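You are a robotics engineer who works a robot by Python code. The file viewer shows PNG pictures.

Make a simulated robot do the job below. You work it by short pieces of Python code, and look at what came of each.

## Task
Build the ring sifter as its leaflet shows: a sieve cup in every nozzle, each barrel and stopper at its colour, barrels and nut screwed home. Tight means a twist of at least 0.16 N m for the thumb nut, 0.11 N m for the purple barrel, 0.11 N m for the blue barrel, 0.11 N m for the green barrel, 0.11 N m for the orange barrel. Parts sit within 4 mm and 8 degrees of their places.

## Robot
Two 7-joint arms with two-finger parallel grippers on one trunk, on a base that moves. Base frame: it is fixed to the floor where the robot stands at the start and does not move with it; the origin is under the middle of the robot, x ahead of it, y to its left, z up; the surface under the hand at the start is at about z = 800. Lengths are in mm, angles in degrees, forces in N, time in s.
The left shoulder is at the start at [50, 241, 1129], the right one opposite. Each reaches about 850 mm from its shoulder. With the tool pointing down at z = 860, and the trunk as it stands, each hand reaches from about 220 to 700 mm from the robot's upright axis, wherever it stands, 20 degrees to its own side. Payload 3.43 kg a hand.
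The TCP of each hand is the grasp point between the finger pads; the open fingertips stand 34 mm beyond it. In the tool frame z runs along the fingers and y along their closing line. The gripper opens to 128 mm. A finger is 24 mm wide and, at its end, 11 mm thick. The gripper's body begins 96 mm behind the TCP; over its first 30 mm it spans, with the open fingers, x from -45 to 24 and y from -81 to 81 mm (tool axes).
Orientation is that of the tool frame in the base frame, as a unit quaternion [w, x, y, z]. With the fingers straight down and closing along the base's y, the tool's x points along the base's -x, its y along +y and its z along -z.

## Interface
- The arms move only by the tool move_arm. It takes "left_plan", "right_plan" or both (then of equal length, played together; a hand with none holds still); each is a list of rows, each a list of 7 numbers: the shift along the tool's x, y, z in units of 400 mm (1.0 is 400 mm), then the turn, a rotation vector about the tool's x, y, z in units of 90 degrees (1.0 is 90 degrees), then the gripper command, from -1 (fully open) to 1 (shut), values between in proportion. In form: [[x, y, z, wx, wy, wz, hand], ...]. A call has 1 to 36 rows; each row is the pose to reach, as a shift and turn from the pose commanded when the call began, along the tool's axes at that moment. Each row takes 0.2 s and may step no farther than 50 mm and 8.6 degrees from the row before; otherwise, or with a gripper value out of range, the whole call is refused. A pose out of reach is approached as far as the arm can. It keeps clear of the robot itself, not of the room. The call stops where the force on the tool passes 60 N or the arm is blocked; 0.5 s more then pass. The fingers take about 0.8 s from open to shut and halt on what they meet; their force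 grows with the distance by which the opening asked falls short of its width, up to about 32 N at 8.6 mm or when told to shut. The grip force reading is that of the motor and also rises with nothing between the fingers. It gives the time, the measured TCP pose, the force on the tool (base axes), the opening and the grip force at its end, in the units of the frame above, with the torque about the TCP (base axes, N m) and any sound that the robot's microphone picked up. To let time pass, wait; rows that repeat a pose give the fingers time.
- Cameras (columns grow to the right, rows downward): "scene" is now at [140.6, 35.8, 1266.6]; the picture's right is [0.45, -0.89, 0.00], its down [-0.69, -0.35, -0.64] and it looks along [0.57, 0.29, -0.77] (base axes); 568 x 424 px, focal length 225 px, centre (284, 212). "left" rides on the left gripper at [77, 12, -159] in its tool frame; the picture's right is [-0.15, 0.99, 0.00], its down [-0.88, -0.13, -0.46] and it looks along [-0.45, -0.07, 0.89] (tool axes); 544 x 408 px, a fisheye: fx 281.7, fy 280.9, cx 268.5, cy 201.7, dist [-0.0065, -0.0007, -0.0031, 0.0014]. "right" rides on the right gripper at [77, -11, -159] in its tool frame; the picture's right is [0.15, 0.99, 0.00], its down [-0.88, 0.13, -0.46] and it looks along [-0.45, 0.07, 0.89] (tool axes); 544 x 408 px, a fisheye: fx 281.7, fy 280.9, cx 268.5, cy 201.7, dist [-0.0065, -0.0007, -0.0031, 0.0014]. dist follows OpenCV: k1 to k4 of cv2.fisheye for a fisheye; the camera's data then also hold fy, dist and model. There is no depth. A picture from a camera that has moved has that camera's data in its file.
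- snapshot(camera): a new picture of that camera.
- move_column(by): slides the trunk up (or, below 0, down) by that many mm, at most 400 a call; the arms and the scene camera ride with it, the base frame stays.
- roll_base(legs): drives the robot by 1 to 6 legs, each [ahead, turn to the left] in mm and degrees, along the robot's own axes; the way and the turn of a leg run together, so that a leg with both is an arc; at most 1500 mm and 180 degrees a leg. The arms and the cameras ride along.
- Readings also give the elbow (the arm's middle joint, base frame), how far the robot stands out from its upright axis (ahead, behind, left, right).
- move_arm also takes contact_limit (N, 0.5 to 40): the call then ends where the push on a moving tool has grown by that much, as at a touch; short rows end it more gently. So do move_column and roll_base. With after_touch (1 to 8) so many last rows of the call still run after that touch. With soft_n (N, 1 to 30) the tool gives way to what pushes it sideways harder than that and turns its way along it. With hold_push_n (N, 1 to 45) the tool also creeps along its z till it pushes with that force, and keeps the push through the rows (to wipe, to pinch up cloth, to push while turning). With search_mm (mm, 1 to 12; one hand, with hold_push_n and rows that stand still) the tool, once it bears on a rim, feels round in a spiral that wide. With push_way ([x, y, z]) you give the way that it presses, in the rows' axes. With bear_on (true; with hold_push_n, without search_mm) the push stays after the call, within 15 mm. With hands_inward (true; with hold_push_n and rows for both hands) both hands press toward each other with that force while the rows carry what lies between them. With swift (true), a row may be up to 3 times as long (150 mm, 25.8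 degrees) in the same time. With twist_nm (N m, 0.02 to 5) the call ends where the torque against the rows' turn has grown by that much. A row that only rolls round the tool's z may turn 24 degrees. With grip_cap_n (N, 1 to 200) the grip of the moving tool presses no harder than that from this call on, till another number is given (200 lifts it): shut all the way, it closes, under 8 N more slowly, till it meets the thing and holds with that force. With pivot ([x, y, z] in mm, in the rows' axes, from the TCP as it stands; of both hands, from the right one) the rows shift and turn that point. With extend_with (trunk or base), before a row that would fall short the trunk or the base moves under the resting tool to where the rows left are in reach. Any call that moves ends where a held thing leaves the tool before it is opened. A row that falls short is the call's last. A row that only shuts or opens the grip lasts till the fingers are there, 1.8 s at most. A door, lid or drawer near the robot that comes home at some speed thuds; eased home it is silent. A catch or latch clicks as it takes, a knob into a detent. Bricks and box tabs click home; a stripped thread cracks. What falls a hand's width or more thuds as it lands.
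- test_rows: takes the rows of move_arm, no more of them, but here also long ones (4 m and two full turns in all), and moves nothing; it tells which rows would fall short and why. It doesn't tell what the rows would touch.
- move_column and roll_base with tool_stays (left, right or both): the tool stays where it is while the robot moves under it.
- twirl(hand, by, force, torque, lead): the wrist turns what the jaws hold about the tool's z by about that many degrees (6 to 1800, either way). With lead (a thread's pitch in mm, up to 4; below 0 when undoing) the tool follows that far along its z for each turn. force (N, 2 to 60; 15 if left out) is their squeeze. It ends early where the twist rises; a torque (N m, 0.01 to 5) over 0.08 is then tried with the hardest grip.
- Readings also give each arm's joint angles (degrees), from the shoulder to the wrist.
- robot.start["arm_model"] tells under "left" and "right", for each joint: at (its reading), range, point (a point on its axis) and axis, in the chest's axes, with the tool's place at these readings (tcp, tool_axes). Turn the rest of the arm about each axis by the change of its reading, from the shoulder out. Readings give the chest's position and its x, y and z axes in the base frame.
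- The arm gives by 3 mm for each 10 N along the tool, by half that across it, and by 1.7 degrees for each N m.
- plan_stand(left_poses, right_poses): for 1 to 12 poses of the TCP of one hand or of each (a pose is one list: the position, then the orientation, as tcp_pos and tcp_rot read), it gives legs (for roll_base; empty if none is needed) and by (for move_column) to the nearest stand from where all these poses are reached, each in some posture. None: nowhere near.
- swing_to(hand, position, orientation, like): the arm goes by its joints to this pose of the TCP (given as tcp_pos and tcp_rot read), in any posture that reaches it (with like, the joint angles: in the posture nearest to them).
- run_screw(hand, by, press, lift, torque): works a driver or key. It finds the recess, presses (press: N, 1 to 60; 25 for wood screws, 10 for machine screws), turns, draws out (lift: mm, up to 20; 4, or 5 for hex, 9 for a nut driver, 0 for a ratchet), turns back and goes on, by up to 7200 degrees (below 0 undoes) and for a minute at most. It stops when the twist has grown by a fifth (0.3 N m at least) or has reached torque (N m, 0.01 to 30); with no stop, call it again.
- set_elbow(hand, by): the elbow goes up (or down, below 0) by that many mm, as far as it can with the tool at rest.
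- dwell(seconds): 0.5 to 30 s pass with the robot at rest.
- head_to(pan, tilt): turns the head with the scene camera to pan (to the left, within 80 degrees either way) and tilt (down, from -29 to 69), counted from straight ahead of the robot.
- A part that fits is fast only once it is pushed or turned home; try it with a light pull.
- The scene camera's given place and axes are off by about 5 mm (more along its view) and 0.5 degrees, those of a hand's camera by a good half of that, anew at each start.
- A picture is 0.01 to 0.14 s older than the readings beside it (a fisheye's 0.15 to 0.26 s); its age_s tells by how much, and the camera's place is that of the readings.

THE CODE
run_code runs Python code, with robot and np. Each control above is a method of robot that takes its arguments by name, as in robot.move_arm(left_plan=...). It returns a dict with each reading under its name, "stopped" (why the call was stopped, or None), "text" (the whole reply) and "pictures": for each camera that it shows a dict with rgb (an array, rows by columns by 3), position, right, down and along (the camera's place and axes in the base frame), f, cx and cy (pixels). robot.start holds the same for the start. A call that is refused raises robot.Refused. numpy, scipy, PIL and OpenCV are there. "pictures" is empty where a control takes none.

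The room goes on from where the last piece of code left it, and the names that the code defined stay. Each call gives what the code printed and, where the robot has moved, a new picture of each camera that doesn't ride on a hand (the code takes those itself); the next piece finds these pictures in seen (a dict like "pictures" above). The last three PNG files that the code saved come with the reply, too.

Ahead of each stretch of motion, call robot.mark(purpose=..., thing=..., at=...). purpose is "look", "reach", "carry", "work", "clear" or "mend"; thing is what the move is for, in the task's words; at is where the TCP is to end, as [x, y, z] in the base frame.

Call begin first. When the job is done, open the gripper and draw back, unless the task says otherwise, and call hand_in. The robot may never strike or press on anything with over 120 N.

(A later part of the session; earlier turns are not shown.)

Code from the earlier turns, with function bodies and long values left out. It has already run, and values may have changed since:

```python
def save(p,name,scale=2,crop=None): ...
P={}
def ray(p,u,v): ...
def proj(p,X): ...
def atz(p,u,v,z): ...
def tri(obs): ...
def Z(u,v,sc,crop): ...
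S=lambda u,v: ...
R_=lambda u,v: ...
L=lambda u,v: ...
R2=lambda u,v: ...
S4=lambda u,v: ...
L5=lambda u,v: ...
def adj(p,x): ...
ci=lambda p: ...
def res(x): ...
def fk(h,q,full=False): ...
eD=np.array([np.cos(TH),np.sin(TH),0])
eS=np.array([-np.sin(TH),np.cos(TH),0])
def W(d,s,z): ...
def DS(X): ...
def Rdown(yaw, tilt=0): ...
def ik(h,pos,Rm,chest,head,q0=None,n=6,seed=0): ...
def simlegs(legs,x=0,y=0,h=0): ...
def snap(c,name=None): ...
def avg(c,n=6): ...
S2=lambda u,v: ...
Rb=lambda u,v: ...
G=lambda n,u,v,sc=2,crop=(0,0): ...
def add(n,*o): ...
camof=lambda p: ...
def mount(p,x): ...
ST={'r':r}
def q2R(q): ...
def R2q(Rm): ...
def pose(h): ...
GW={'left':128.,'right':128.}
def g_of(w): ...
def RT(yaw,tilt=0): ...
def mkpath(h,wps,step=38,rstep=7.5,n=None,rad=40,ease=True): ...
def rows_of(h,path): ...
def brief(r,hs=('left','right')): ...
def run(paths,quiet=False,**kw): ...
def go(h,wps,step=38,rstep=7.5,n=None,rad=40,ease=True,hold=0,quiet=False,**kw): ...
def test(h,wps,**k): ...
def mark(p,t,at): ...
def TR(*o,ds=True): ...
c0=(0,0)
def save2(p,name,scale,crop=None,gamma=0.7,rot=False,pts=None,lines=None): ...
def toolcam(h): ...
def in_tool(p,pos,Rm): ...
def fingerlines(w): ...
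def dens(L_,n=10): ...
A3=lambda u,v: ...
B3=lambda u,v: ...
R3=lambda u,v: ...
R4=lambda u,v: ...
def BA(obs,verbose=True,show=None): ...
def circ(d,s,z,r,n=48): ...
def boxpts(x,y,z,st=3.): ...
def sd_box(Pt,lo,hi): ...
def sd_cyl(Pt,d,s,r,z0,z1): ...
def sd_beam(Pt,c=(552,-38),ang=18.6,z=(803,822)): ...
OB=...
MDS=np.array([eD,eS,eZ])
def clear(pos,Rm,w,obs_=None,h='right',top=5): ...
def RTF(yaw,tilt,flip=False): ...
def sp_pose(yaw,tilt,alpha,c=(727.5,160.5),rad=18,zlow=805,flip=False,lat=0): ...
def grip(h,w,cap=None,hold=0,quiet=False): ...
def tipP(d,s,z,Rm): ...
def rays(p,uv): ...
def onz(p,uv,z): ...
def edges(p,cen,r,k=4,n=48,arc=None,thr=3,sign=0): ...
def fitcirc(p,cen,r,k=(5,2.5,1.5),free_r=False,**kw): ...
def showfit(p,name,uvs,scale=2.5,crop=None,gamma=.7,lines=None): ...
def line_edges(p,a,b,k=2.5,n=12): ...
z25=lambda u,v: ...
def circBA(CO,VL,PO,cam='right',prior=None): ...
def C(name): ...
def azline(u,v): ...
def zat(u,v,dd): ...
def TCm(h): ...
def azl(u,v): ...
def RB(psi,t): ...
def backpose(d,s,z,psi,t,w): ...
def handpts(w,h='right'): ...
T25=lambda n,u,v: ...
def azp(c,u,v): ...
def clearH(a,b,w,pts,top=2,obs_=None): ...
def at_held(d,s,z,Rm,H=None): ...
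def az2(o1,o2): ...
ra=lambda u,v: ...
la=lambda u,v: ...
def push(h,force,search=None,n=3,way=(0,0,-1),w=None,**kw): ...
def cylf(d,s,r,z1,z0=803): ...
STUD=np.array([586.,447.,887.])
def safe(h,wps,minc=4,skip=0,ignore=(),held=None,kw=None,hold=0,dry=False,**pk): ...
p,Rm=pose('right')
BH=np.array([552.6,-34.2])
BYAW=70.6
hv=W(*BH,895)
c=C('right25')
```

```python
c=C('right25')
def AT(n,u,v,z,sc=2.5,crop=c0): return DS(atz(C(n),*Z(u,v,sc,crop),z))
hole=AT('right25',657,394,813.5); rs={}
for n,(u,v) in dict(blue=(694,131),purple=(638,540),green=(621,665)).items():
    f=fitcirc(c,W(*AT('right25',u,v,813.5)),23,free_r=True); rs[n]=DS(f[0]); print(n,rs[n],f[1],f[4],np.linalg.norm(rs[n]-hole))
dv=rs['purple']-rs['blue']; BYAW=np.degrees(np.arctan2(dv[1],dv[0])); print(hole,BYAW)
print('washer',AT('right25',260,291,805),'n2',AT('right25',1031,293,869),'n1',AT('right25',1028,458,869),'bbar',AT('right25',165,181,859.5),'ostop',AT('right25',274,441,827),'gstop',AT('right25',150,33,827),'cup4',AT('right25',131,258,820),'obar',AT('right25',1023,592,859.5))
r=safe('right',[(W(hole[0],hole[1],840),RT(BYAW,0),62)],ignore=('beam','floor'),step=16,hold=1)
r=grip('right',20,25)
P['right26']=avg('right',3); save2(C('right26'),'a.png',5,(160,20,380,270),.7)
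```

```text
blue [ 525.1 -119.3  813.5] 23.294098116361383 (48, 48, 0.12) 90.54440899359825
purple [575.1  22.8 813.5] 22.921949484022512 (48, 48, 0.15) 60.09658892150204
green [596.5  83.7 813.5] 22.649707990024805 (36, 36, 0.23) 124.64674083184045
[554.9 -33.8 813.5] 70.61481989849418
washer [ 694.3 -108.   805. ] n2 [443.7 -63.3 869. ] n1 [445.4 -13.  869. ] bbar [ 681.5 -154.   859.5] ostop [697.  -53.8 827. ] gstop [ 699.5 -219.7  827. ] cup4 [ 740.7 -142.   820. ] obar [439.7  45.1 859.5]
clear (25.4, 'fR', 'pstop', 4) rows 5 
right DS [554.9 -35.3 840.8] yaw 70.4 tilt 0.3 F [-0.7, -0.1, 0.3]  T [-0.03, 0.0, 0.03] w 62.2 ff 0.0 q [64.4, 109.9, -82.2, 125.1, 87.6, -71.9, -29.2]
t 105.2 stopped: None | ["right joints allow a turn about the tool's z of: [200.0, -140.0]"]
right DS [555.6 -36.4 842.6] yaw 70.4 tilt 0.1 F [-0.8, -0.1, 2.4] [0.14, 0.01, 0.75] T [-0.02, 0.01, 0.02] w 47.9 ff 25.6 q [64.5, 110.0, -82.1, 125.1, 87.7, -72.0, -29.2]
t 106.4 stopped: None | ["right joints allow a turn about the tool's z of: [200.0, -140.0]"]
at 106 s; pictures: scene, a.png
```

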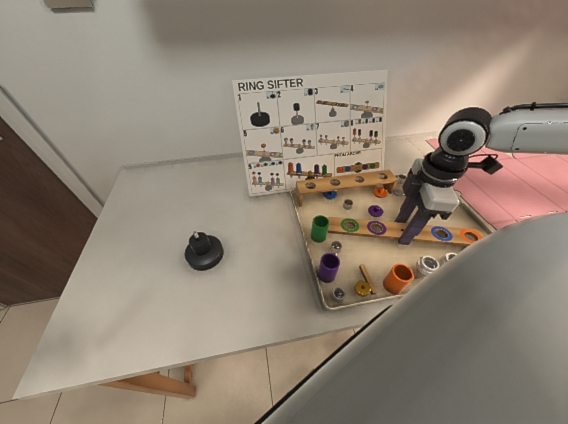

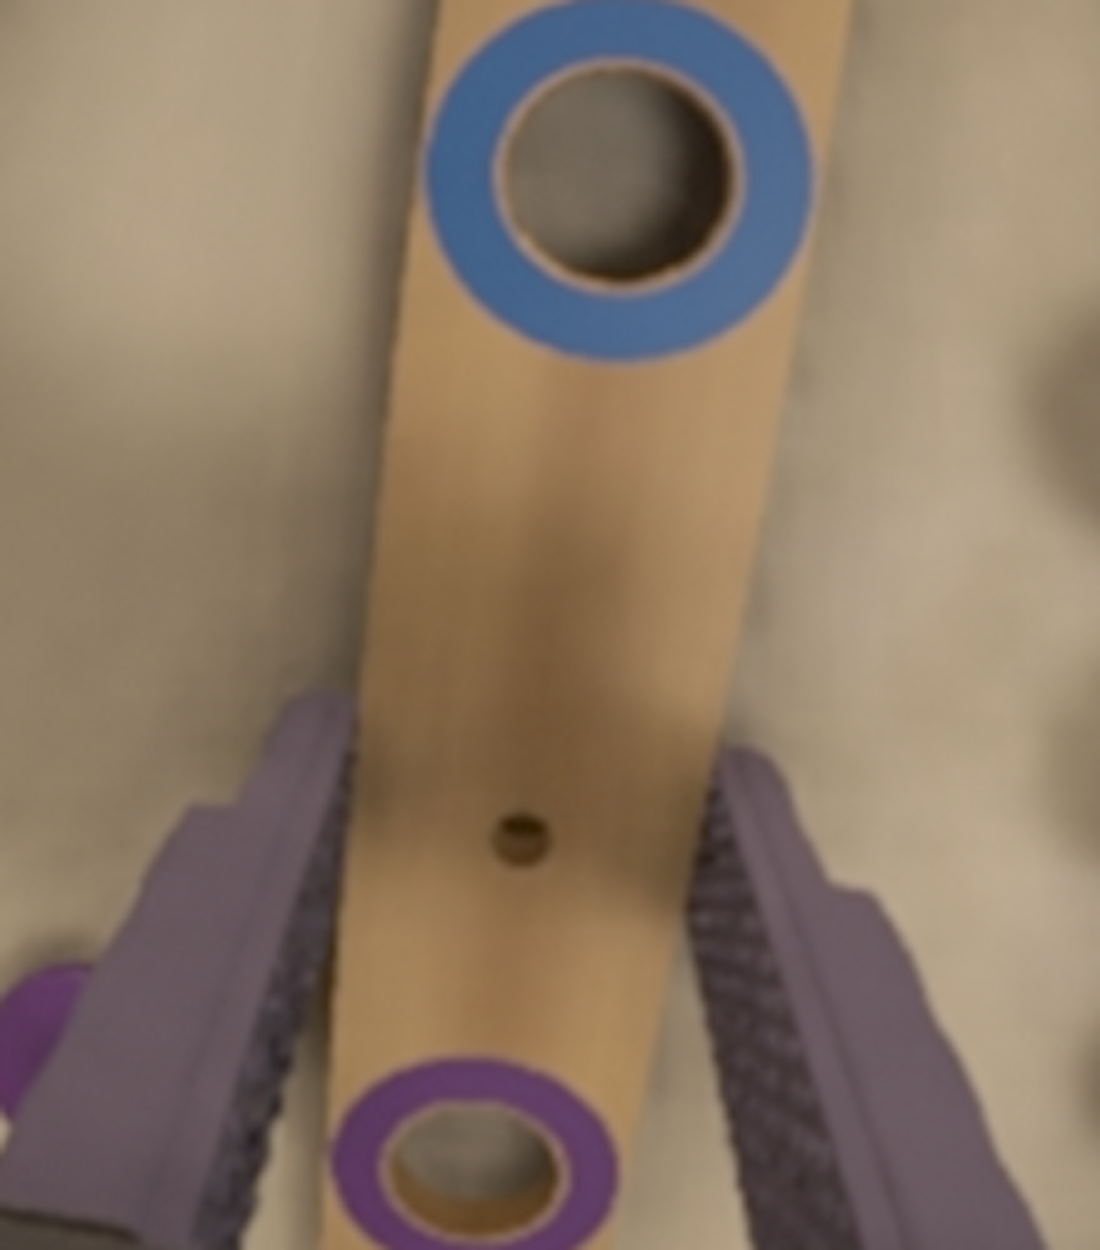

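```python
def CT(h,n=3,name=None):
    """picture with the camera placed from the TCP reading and the calibrated mount"""
    p_=avg(h,n); p,Rm=pose(h); q=dict(TCm(h)); q['rgb']=p_['rgb']; q['position']=p+Rm@q['position']
    for k in('right','down','along'): q[k]=Rm@q[k]
    if name: P[name]=p_; CP[name]=q
    return q
CP={}
def tool_pt(h,uv,zt):
    q=TCm(h); d=rays(q,[uv])[0]; return q['position']+d*(zt-q['position'][2])/d[2]
q=dict(TCm('right'),rgb=P['right26']['rgb'])
for zt in(26,28,30):
    print(zt,tool_pt('right',Z(521,840,5,(160,20)),zt).round(2),tool_pt('right',Z(619,177,5,(160,20)),zt).round(2),tool_pt('right',Z(475,1168,5,(160,20)),zt).round(2))
HELD=tool_pt('right',Z(521,840,5,(160,20)),28.)
beam_pts=boxpts((-185,185),(-24,24),(28,38),8)
del OB['beam']; STUD=np.array([587.5,445.5,888.])
p,Rm=pose('right'); Rb2=RT(100,0)
u_=-Rb2[:,0]; v_=Rb2[:,1]
hv=W(*STUD[:2],936)+v_*52
mark('carry','beam onto the stud',W(*STUD[:2],898))
r=safe('right',[(p+[0,0,70],None,None),(W(555,120,945),RT(78,0),None),(hv,Rb2,None)],held=beam_pts,skip=2,minc=4,ignore=('floor',),hold=1,step=32)
c=CT('right',3,'right27'); save2(c,'a.png',5,(120,60,380,270),.7,pts=[W(*STUD)])
```

```text
26 [-2.39  0.02 26.  ] [87.68 -0.17 26.  ] [-60.72   0.23  26.  ]
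28 [-3.33  0.11 28.  ] [87.75 -0.08 28.  ] [-62.31   0.32  28.  ]
30 [-4.26  0.21 30.  ] [87.82  0.01 30.  ] [-63.9    0.42  30.  ]
clear (3.9, 'held', 'gbar', 2) rows 19 
Traceback (most recent call last):
  File "code58", line 20, in <module>
    r=safe('right',[(p+[0,0,70],None,None),(W(555,120,945),RT(78,0),None),(hv,Rb2,None)],held=beam_pts,skip=2,minc=4,ignore=('floor',),hold=1,step=32)
  File "code55", line 19, in safe
    if not ok: raise RuntimeError('not run')
               ^^^^^^^^^^^^^^^^^^^^^^^^^^^^^
RuntimeError: not run
at 106 s; pictures: scene
```

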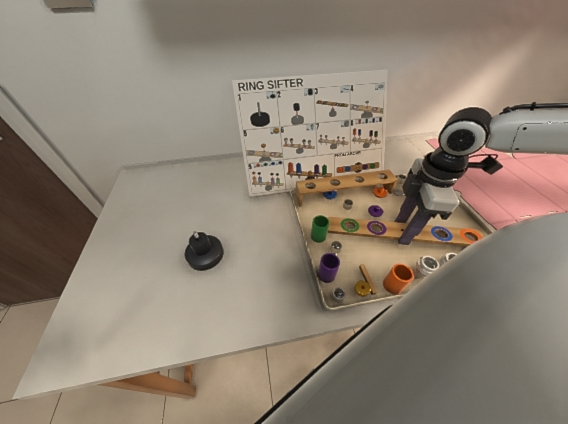

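```python
r=safe('right',[(p+W(0,-3,98),None,None),(W(555,120,948),RT(78,0),None),(hv,Rb2,None)],held=beam_pts,skip=1,minc=4,ignore=('floor',),hold=1,step=32,rad=25)
c=CT('right',3,'right27'); save2(c,'a.png',5,(120,60,380,270),.7,pts=[W(*STUD)])
```

```text
clear (5.4, 'held', 'gbar', 1) rows 20 
right DS [536.6 439.1 933.1] yaw 99.9 tilt 0.3 F [0.5, -0.9, -1.9]  T [-0.03, 0.01, 0.04] w 47.9 ff 25.3 q [86.8, 19.4, -79.7, 96.7, 88.2, -99.3, 2.1]
t 110.8 stopped: None | ["right joints allow a turn about the tool's z of: [170.0, -170.0]"]
at 111 s; pictures: scene, a.png
```

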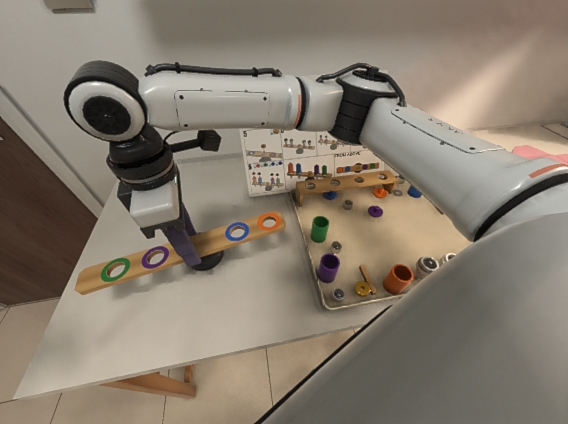

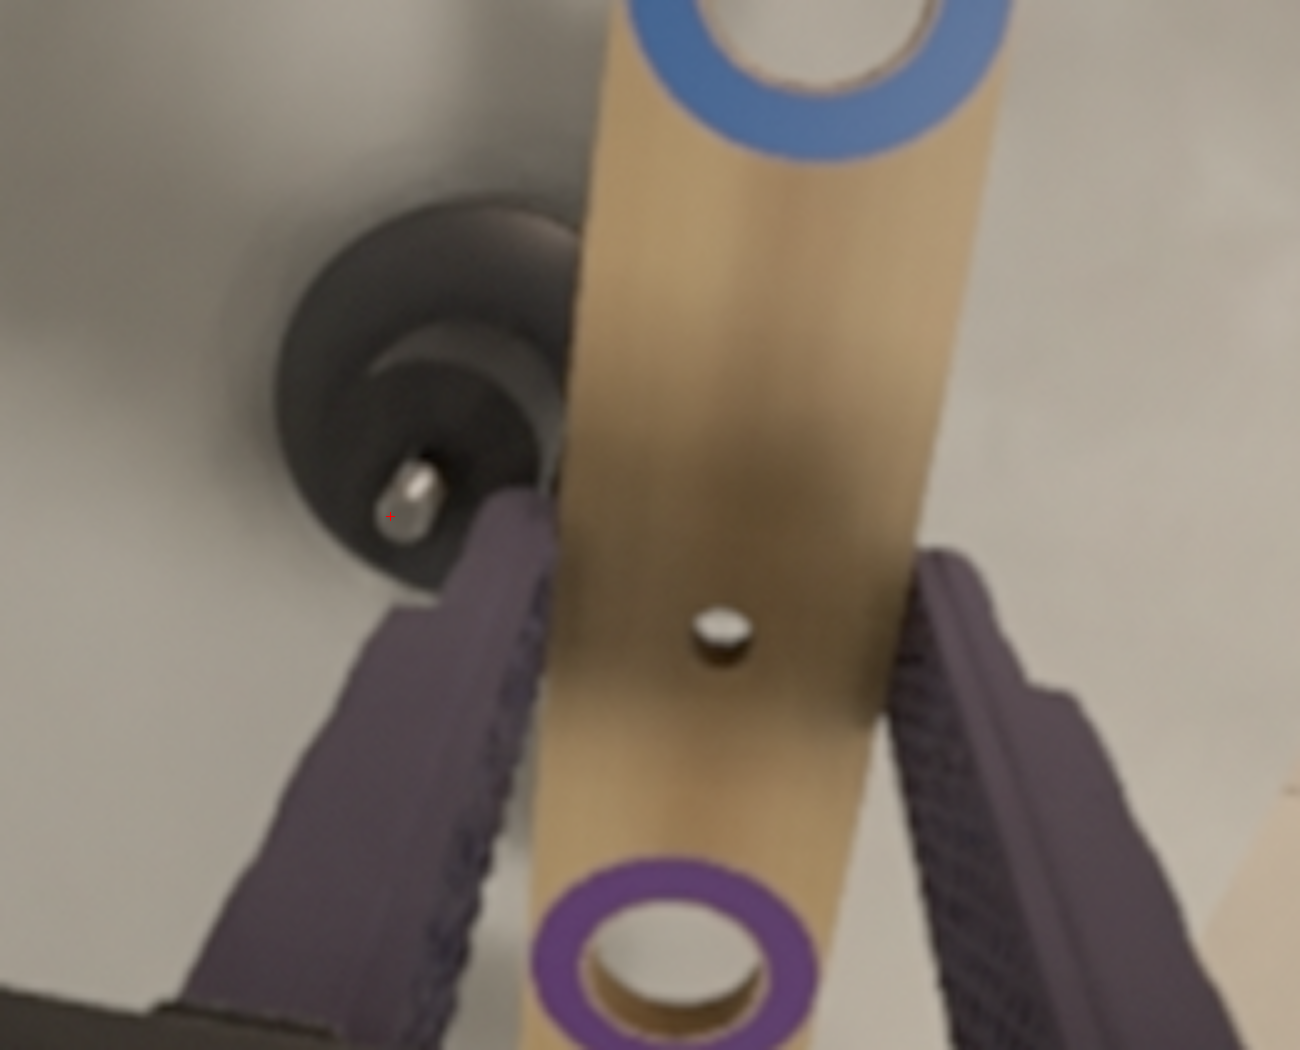

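```python
c=CP['right27']; p,Rm=pose('right')
st=atz(c,*Z(403,517,5,(120,60)),887); print(DS(st))
for z in(826,828): f=fitcirc(c,np.r_[st[:2],z],39.5,free_r=True,arc=[(-80,110)]); print(DS(f[0]),f[1],f[4])
for z in(858,860): f=fitcirc(c,np.r_[st[:2],z],19,k=(3,2,1.5),free_r=True,arc=[(-170,-20)],thr=1); print(DS(f[0]),f[1],f[4])
hl=p+Rm@(HELD+[0,0,10]); dl=st-hl; print(DS(hl),DS(dl))
r=go('right',[(p+[dl[0],dl[1],0],None,None)],step=14,hold=1)
c=CT('right',3,'right28'); save2(c,'a.png',10,(215,130,315,230),.7)
P['left28']=avg('left',3); save2(C('left28'),'b.png',10,(40,190,160,290),.7)
```

```text
[585.7 445.5 887. ]
[585.2 446.  826. ] 40.28368942020172 (21, 22, 0.15)
[585.  445.3 828. ] 39.980181496193275 (21, 22, 0.17)
[587.  447.8 858. ] 19.168597274920906 (19, 19, 0.27)
[586.8 447.3 860. ] 19.311106270887432 (19, 19, 0.3)
[535.9 442.6 895.1] [49.8  3.  -8.1]
right DS [584.9 440.6 934.4] yaw 99.9 tilt 0.2 F [-0.2, 0.0, -0.9]  T [-0.02, 0.0, -0.02] w 47.9 ff 24.4 q [87.3, 19.5, -79.6, 87.6, 86.8, -99.3, -7.3]
t 112.4 stopped: None | ["right joints allow a turn about the tool's z of: [180.0, -160.0]"]
at 112 s; pictures: scene, a.png, b.png
```

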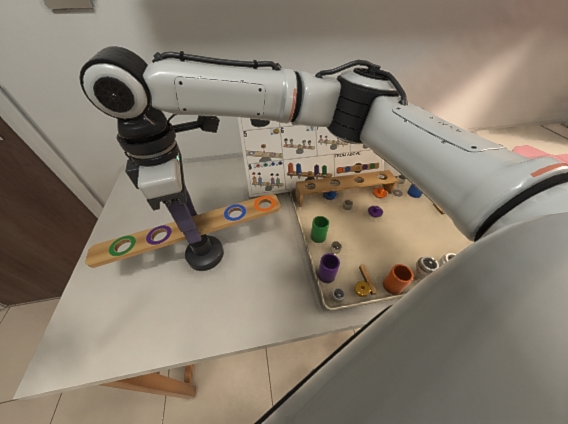

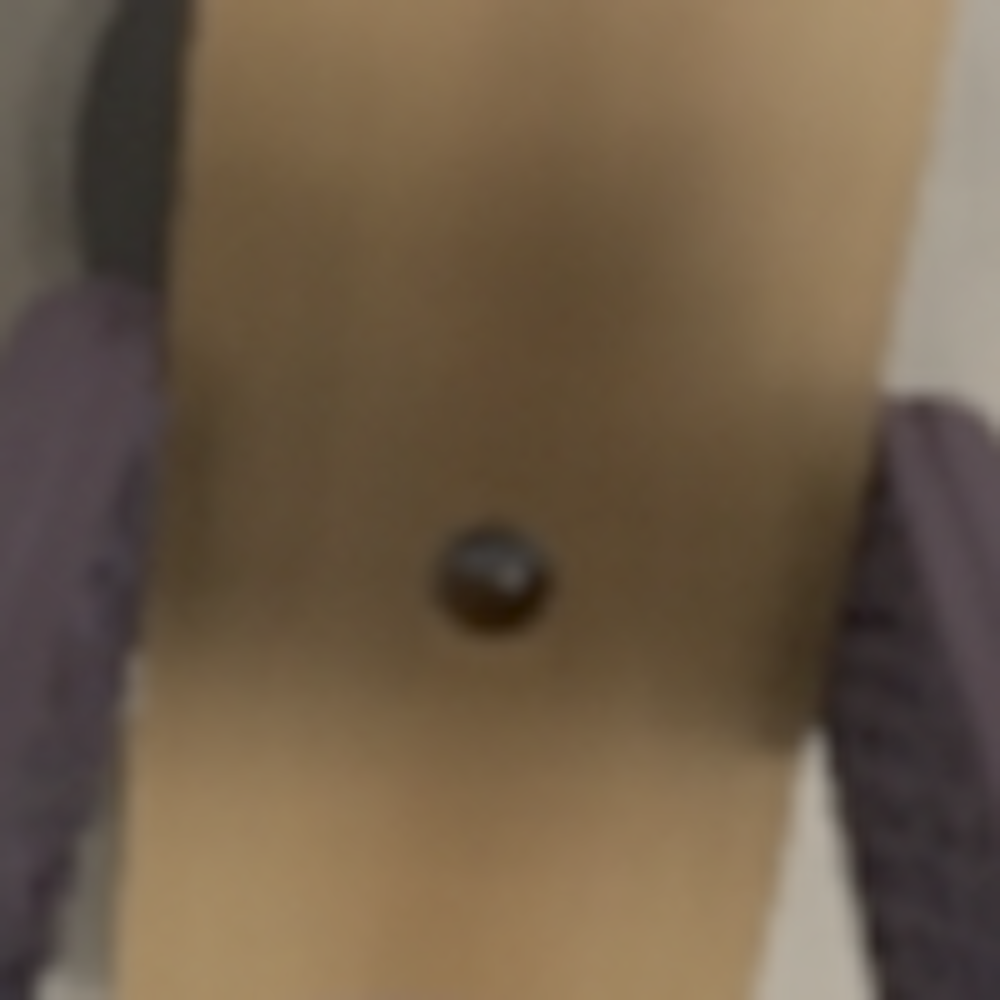

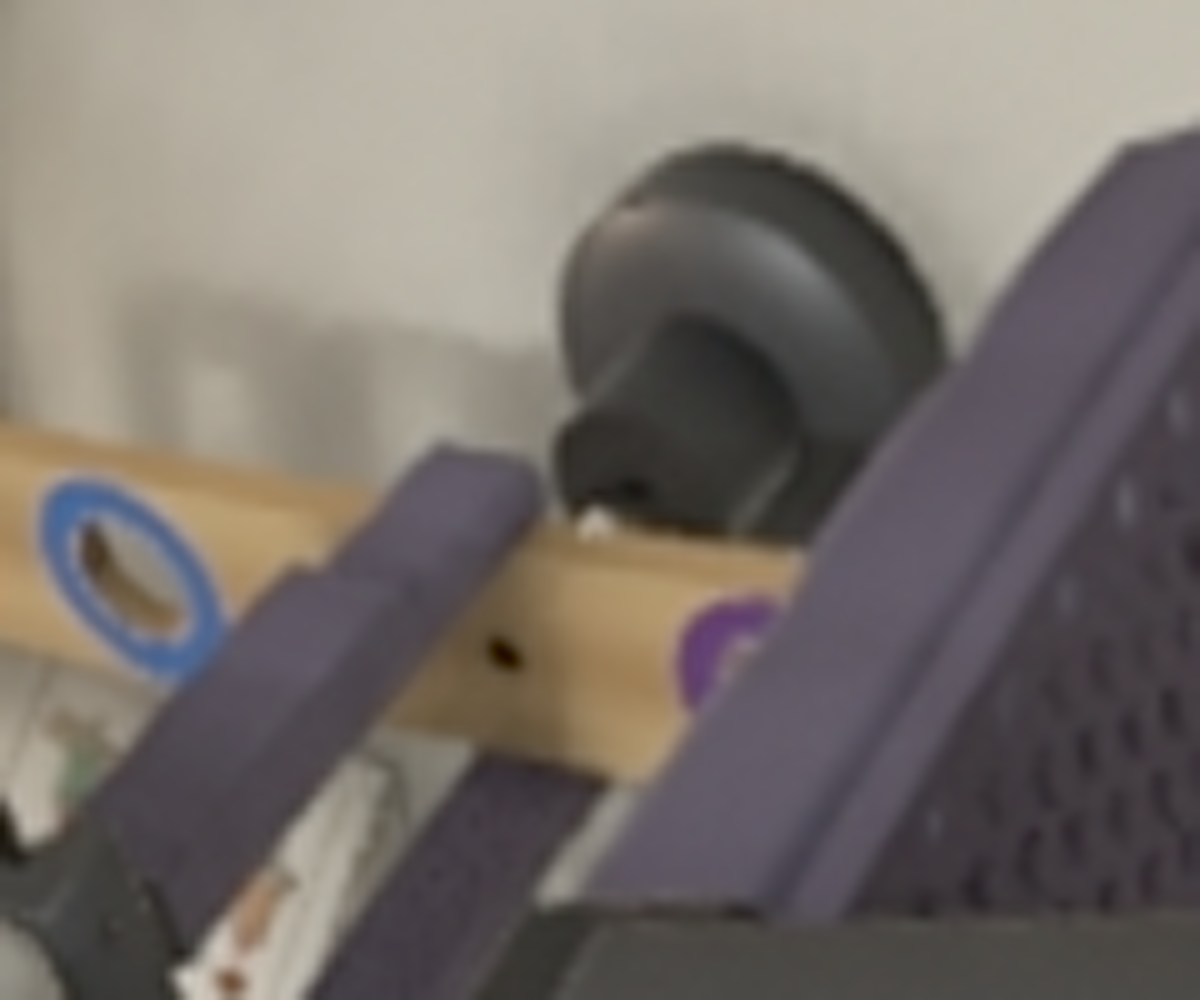

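```python
c=CP['right28']; p,Rm=pose('right'); hl=p+Rm@(HELD+[0,0,10])
uv,sc=edges(c,W(585.2,445.7,827),40.1,k=5,n=90,arc=[(-35,12)]); Xp=onz(c,uv,827)@MDS.T
print('base d from its edge',np.median(Xp[:,0]-np.sqrt(40.1**2-(Xp[:,1]-445.7)**2)),'hole',DS(hl))
r=go('right',[(p+W(0.3,1.9,-4),None,None),(p+W(0.3,1.9,-24),None,None)],step=3,rad=1,contact_limit=2.5)
c=CT('right',3,'right29'); save2(c,'a.png',10,(215,130,315,230),.7)
```

```text
base d from its edge 586.2321770087267 hole [584.4 443.9 896.4]
right DS [586.4 441.4 919.6] yaw 99.9 tilt 0.2 F [0.4, -0.2, -1.0]  T [0.0, 0.02, -0.01] w 47.9 ff 25.2 q [85.7, 19.6, -80.3, 87.7, 85.4, -98.0, -7.4]
t 114.6 stopped: stopped in row 8 (right hand): the force on the tool changed by as much as was asked; the commanded pose now lies on the row's line, as far along as the tool got | ["right joints allow a turn about the tool's z of: [180.0, -160.0]", "stopped in row 8 (right hand): the force on the tool changed by as much as was asked; the commanded pose now lies on the row's line, as far along as the tool got"]
at 115 s; pictures: scene, a.png
```

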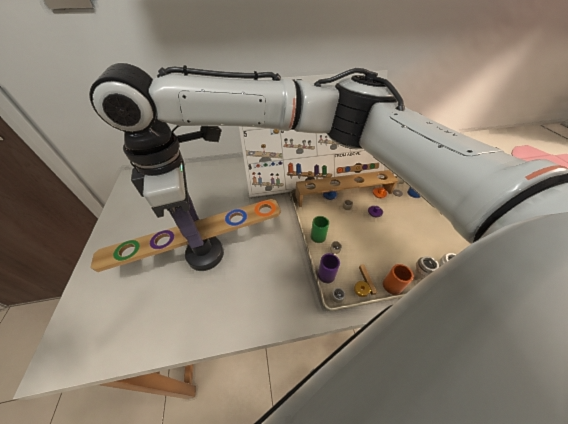

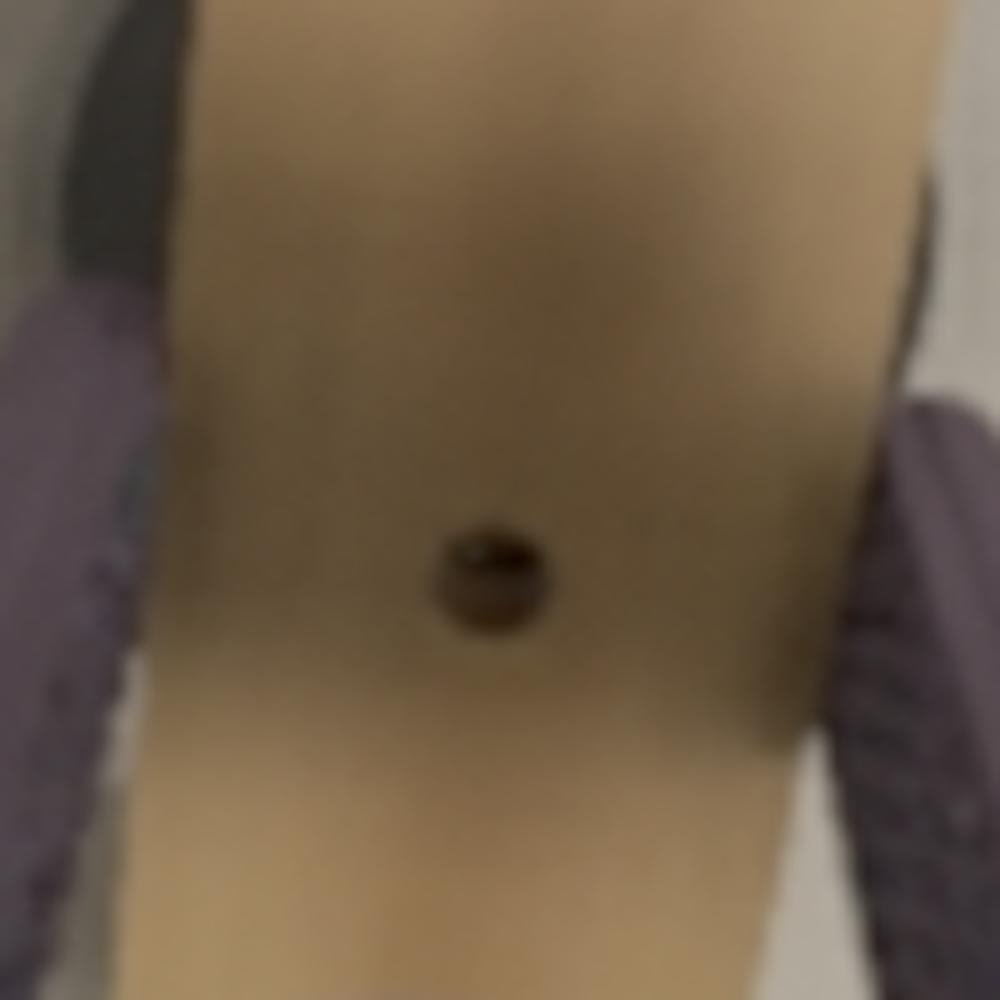

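```python
mark('work','beam down the stud',W(586,442,898))
r=push('right',4,n=11)
c=CT('right',3,'right30'); save2(c,'a.png',10,(215,130,315,230),.7)
```

```text
right DS [585.8 441.  906.1] yaw 99.9 tilt 0.3 F [-0.4, -1.1, 4.5] [0.05, -0.28, -0.15] T [-0.02, -0.05, 0.04] w 47.9 ff 24.9 q [84.3, 19.8, -80.9, 87.9, 84.1, -96.8, -7.5]
t 116.9 stopped: None | ["right joints allow a turn about the tool's z of: [180.0, -160.0]"]
at 117 s; pictures: scene, a.png
```

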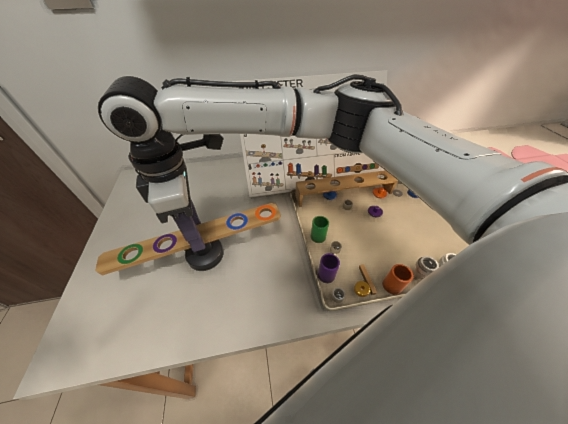

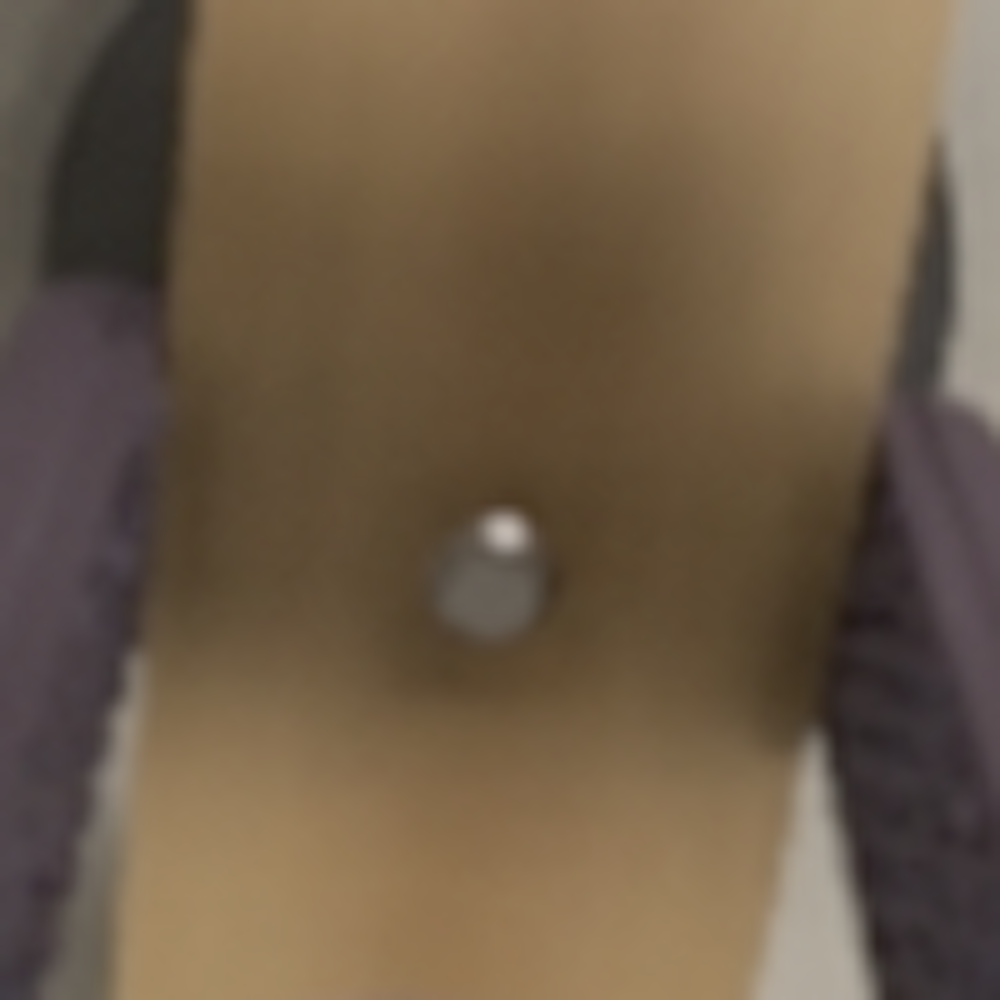

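```python
P['left30']=avg('left',3); save2(C('left30'),'b.png',10,(40,190,160,290),.7)
P['scene30']=avg('scene',3); save2(C('scene30'),'a.png',12,(160,205,250,280),.6)
```

```text
at 117 s; pictures: b.png, a.png
```

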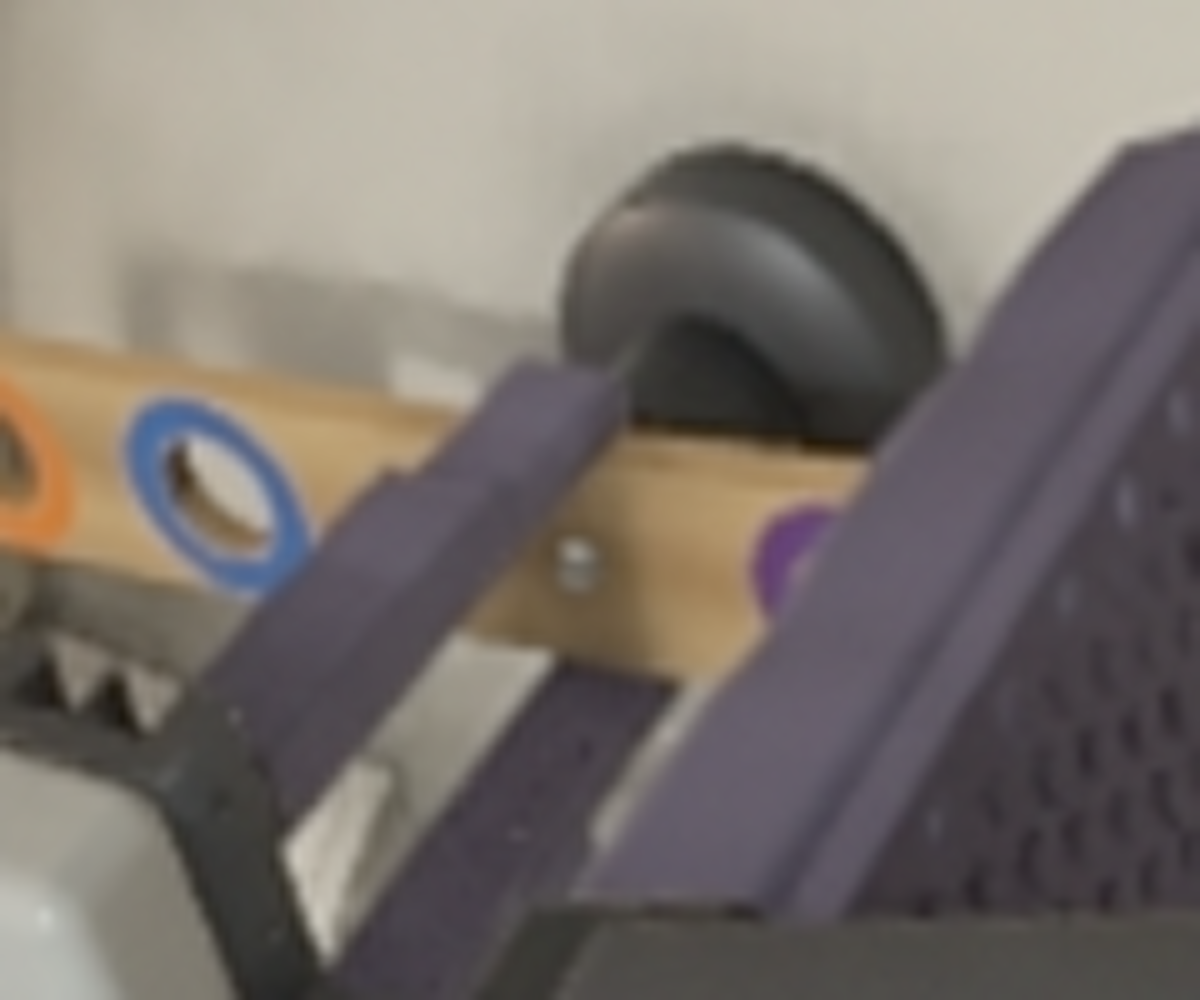

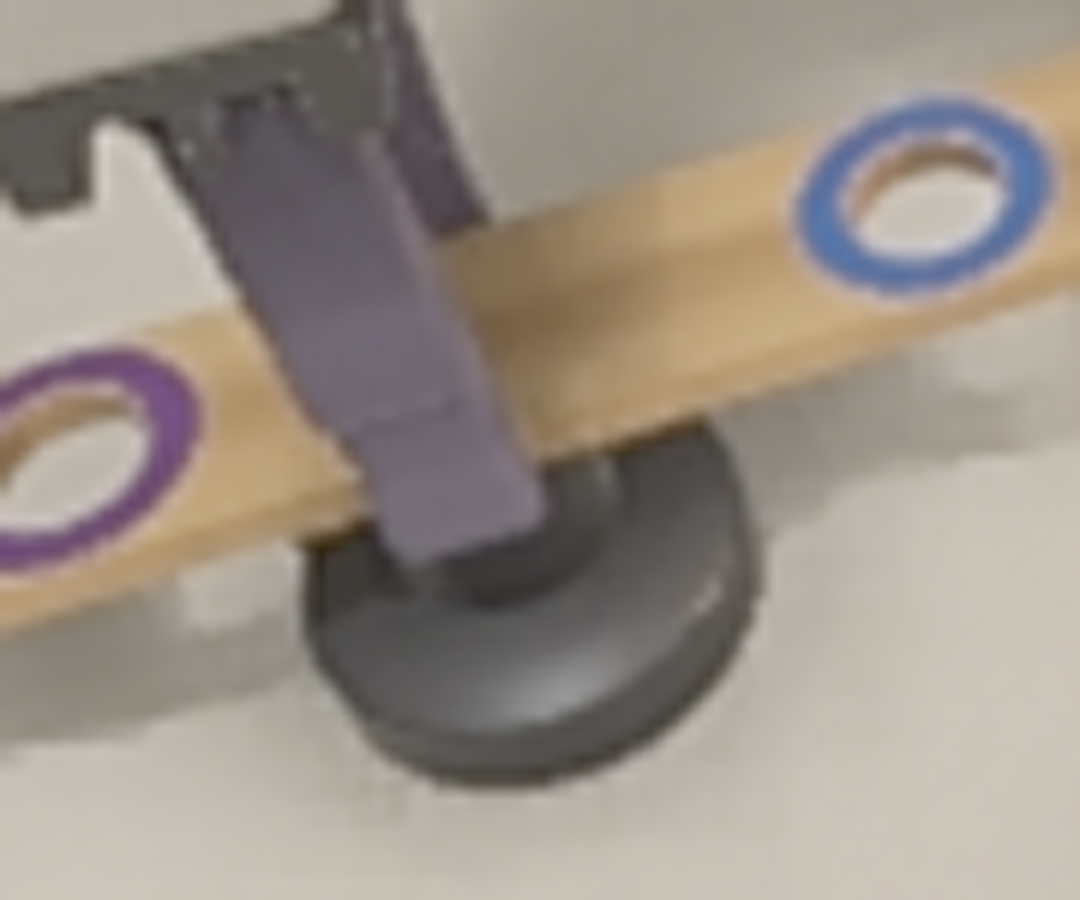

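```python
r=push('right',7,search=1.5)
c=CT('right',3,'right31'); save2(c,'a.png',10,(215,130,315,230),.7)
P['left31']=avg('left',3); save2(C('left31'),'b.png',10,(40,190,160,290),.7)
```

```text
right DS [587.5 439.7 892.8] yaw 100.0 tilt 0.6 F [-0.1, -0.9, 0.8] [-0.51, -1.34, 3.78] T [0.03, -0.02, -0.01] w 47.9 ff 25.0 q [83.0, 20.4, -81.2, 88.3, 82.9, -95.5, -7.7]
t 120.5 stopped: stopped in row 3 (right hand): it sank and bears again, or is held from two sides; the commanded pose is now the measured one | ["right joints allow a turn about the tool's z of: [180.0, -160.0]", 'the right tool went since the first touch: [1.1, -0.5, -12.1]', 'stopped in row 3 (right hand): it sank and bears again, or is held from two sides; the commanded pose is now the measured one']
at 120 s; pictures: scene, a.png, b.png
```

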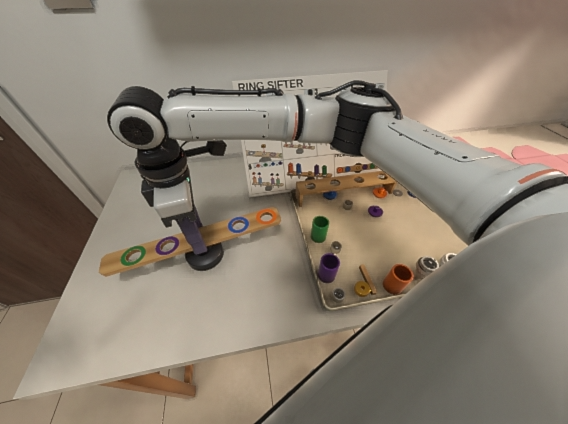

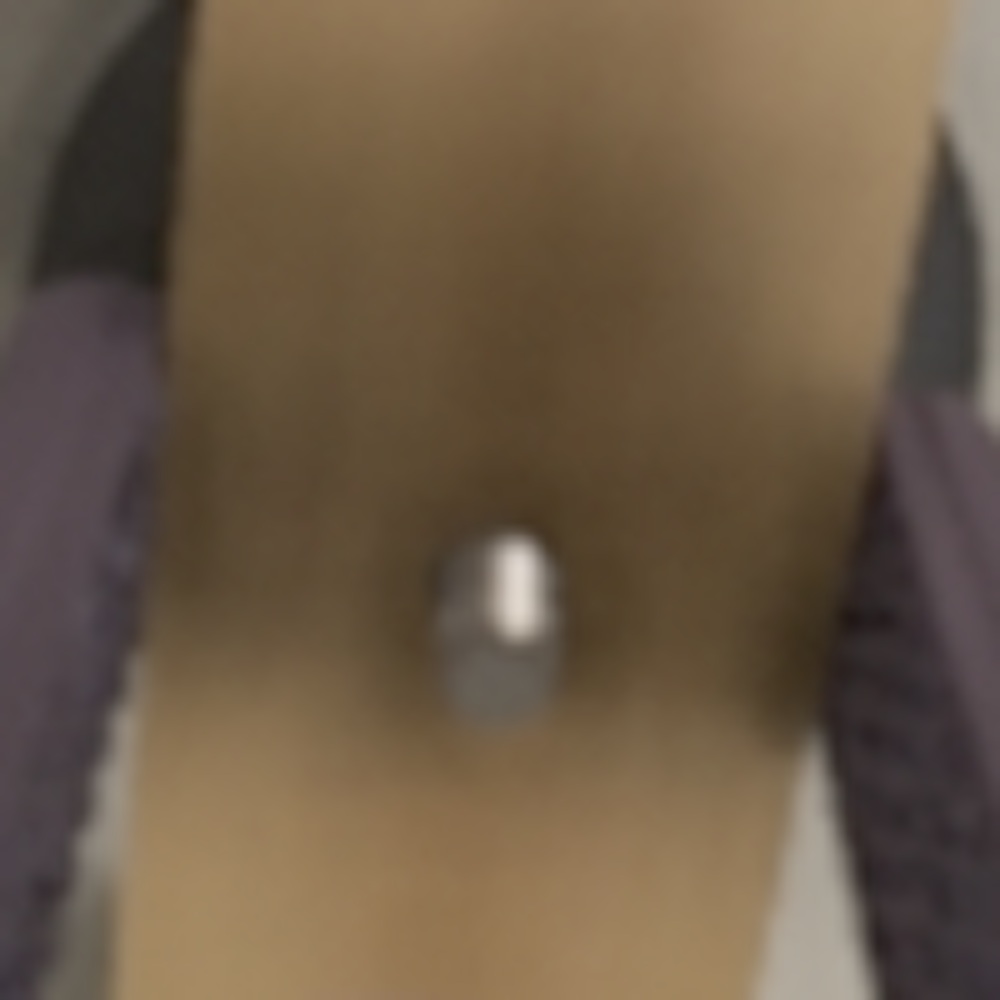

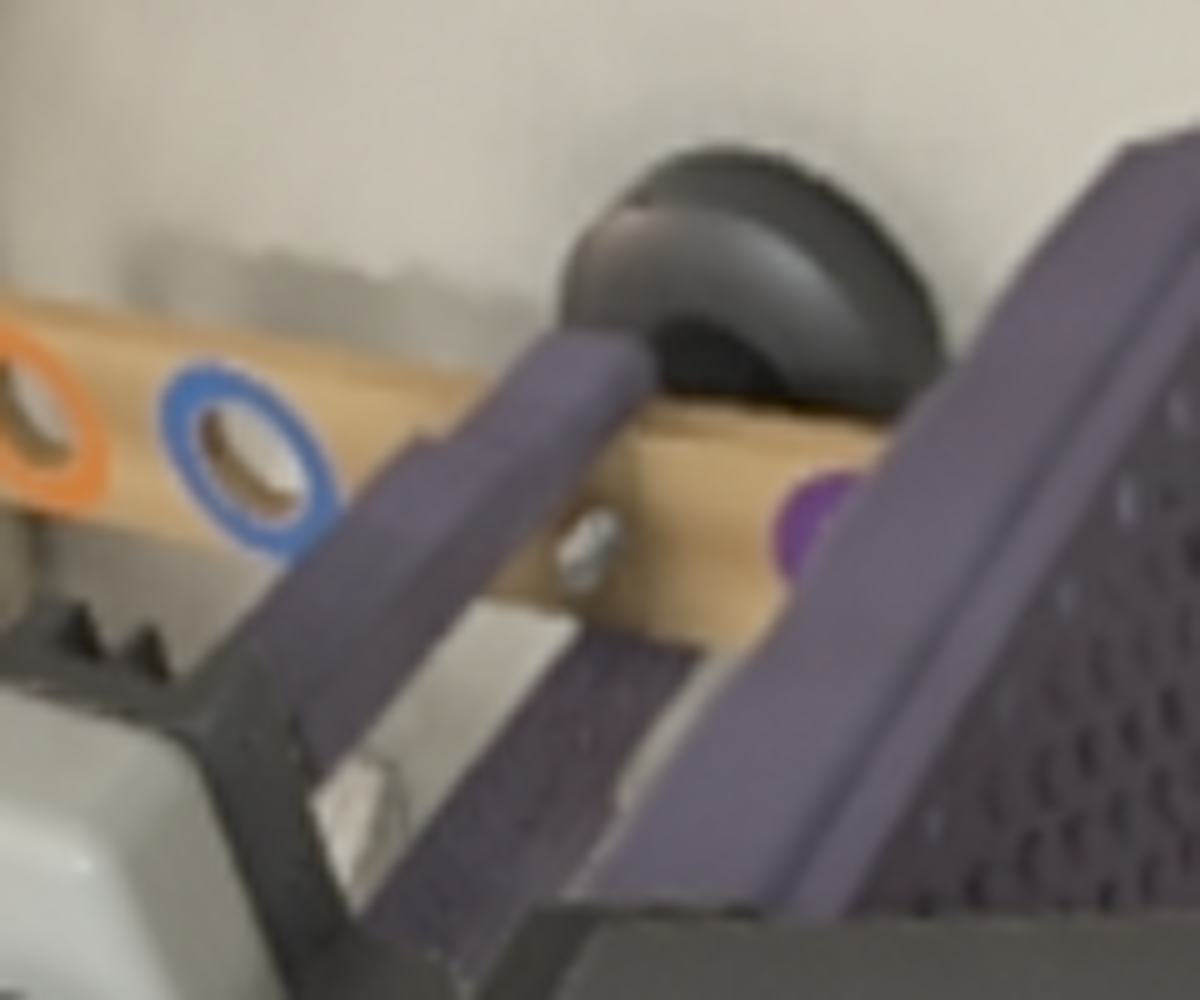

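```python
p,Rm=pose('right'); ST_R=DS(p+Rm@HELD); print('stud by right hand',ST_R)
BU=np.array([-Rm[:,0]@eD,-Rm[:,0]@eS]); print(BU)
STUD=np.array([ST_R[0],ST_R[1],882.]); BZ=865.
def sd_sifter(q):
    u=(q[:,0]-STUD[0])*BU[0]+(q[:,1]-STUD[1])*BU[1]; v=-(q[:,0]-STUD[0])*BU[1]+(q[:,1]-STUD[1])*BU[0]
    return sd_box(np.stack([u,v,q[:,2]],1),(-185,-24,BZ-10),(185,24,BZ+1))
OB['beam']=sd_sifter; OB['bbar']=lambda q:np.minimum(cylf(692,-175,19.5,862)(q),cylf(684,-156,19.5,862)(q)); OB['gstop']=cylf(703,-222,19,830); OB['ostop']=cylf(696,-54,19,830)
mark('clear','beam',p+[0,0,50])
grip('right',62,200,quiet=True)
WA=np.array([694.,-109.]); hv=W(*WA,900)
mark('reach','washer',W(*WA,838))
r=safe('right',[(p+[0,0,55],None,62),(W(640,150,955),RT(92,0),50),(W(690,-80,930),RT(88,0),42),(hv,RT(88,0),42)],skip=1,hold=1)
c=CT('right',3,'right32'); save2(c,'a.png',5,(140,20,400,260),.7,pts=[W(*WA,805)])
```

```text
stud by right hand [587.  443.3 864.8]
[-0.17290492  0.98489883]
clear (14.2, 'fR', 'legR', 18) rows 19 
right DS [ 690.9 -108.5  901. ] yaw 88.1 tilt 0.4 F [0.3, 0.2, -0.3]  T [0.0, -0.02, -0.01] w 42.4 ff 0.0 q [72.7, 94.3, -73.4, 88.0, 91.5, -89.5, -69.2]
t 125.4 stopped: None | ["right joints allow a turn about the tool's z of: [240.0, -100.0]"]
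at 125 s; pictures: scene, a.png
```

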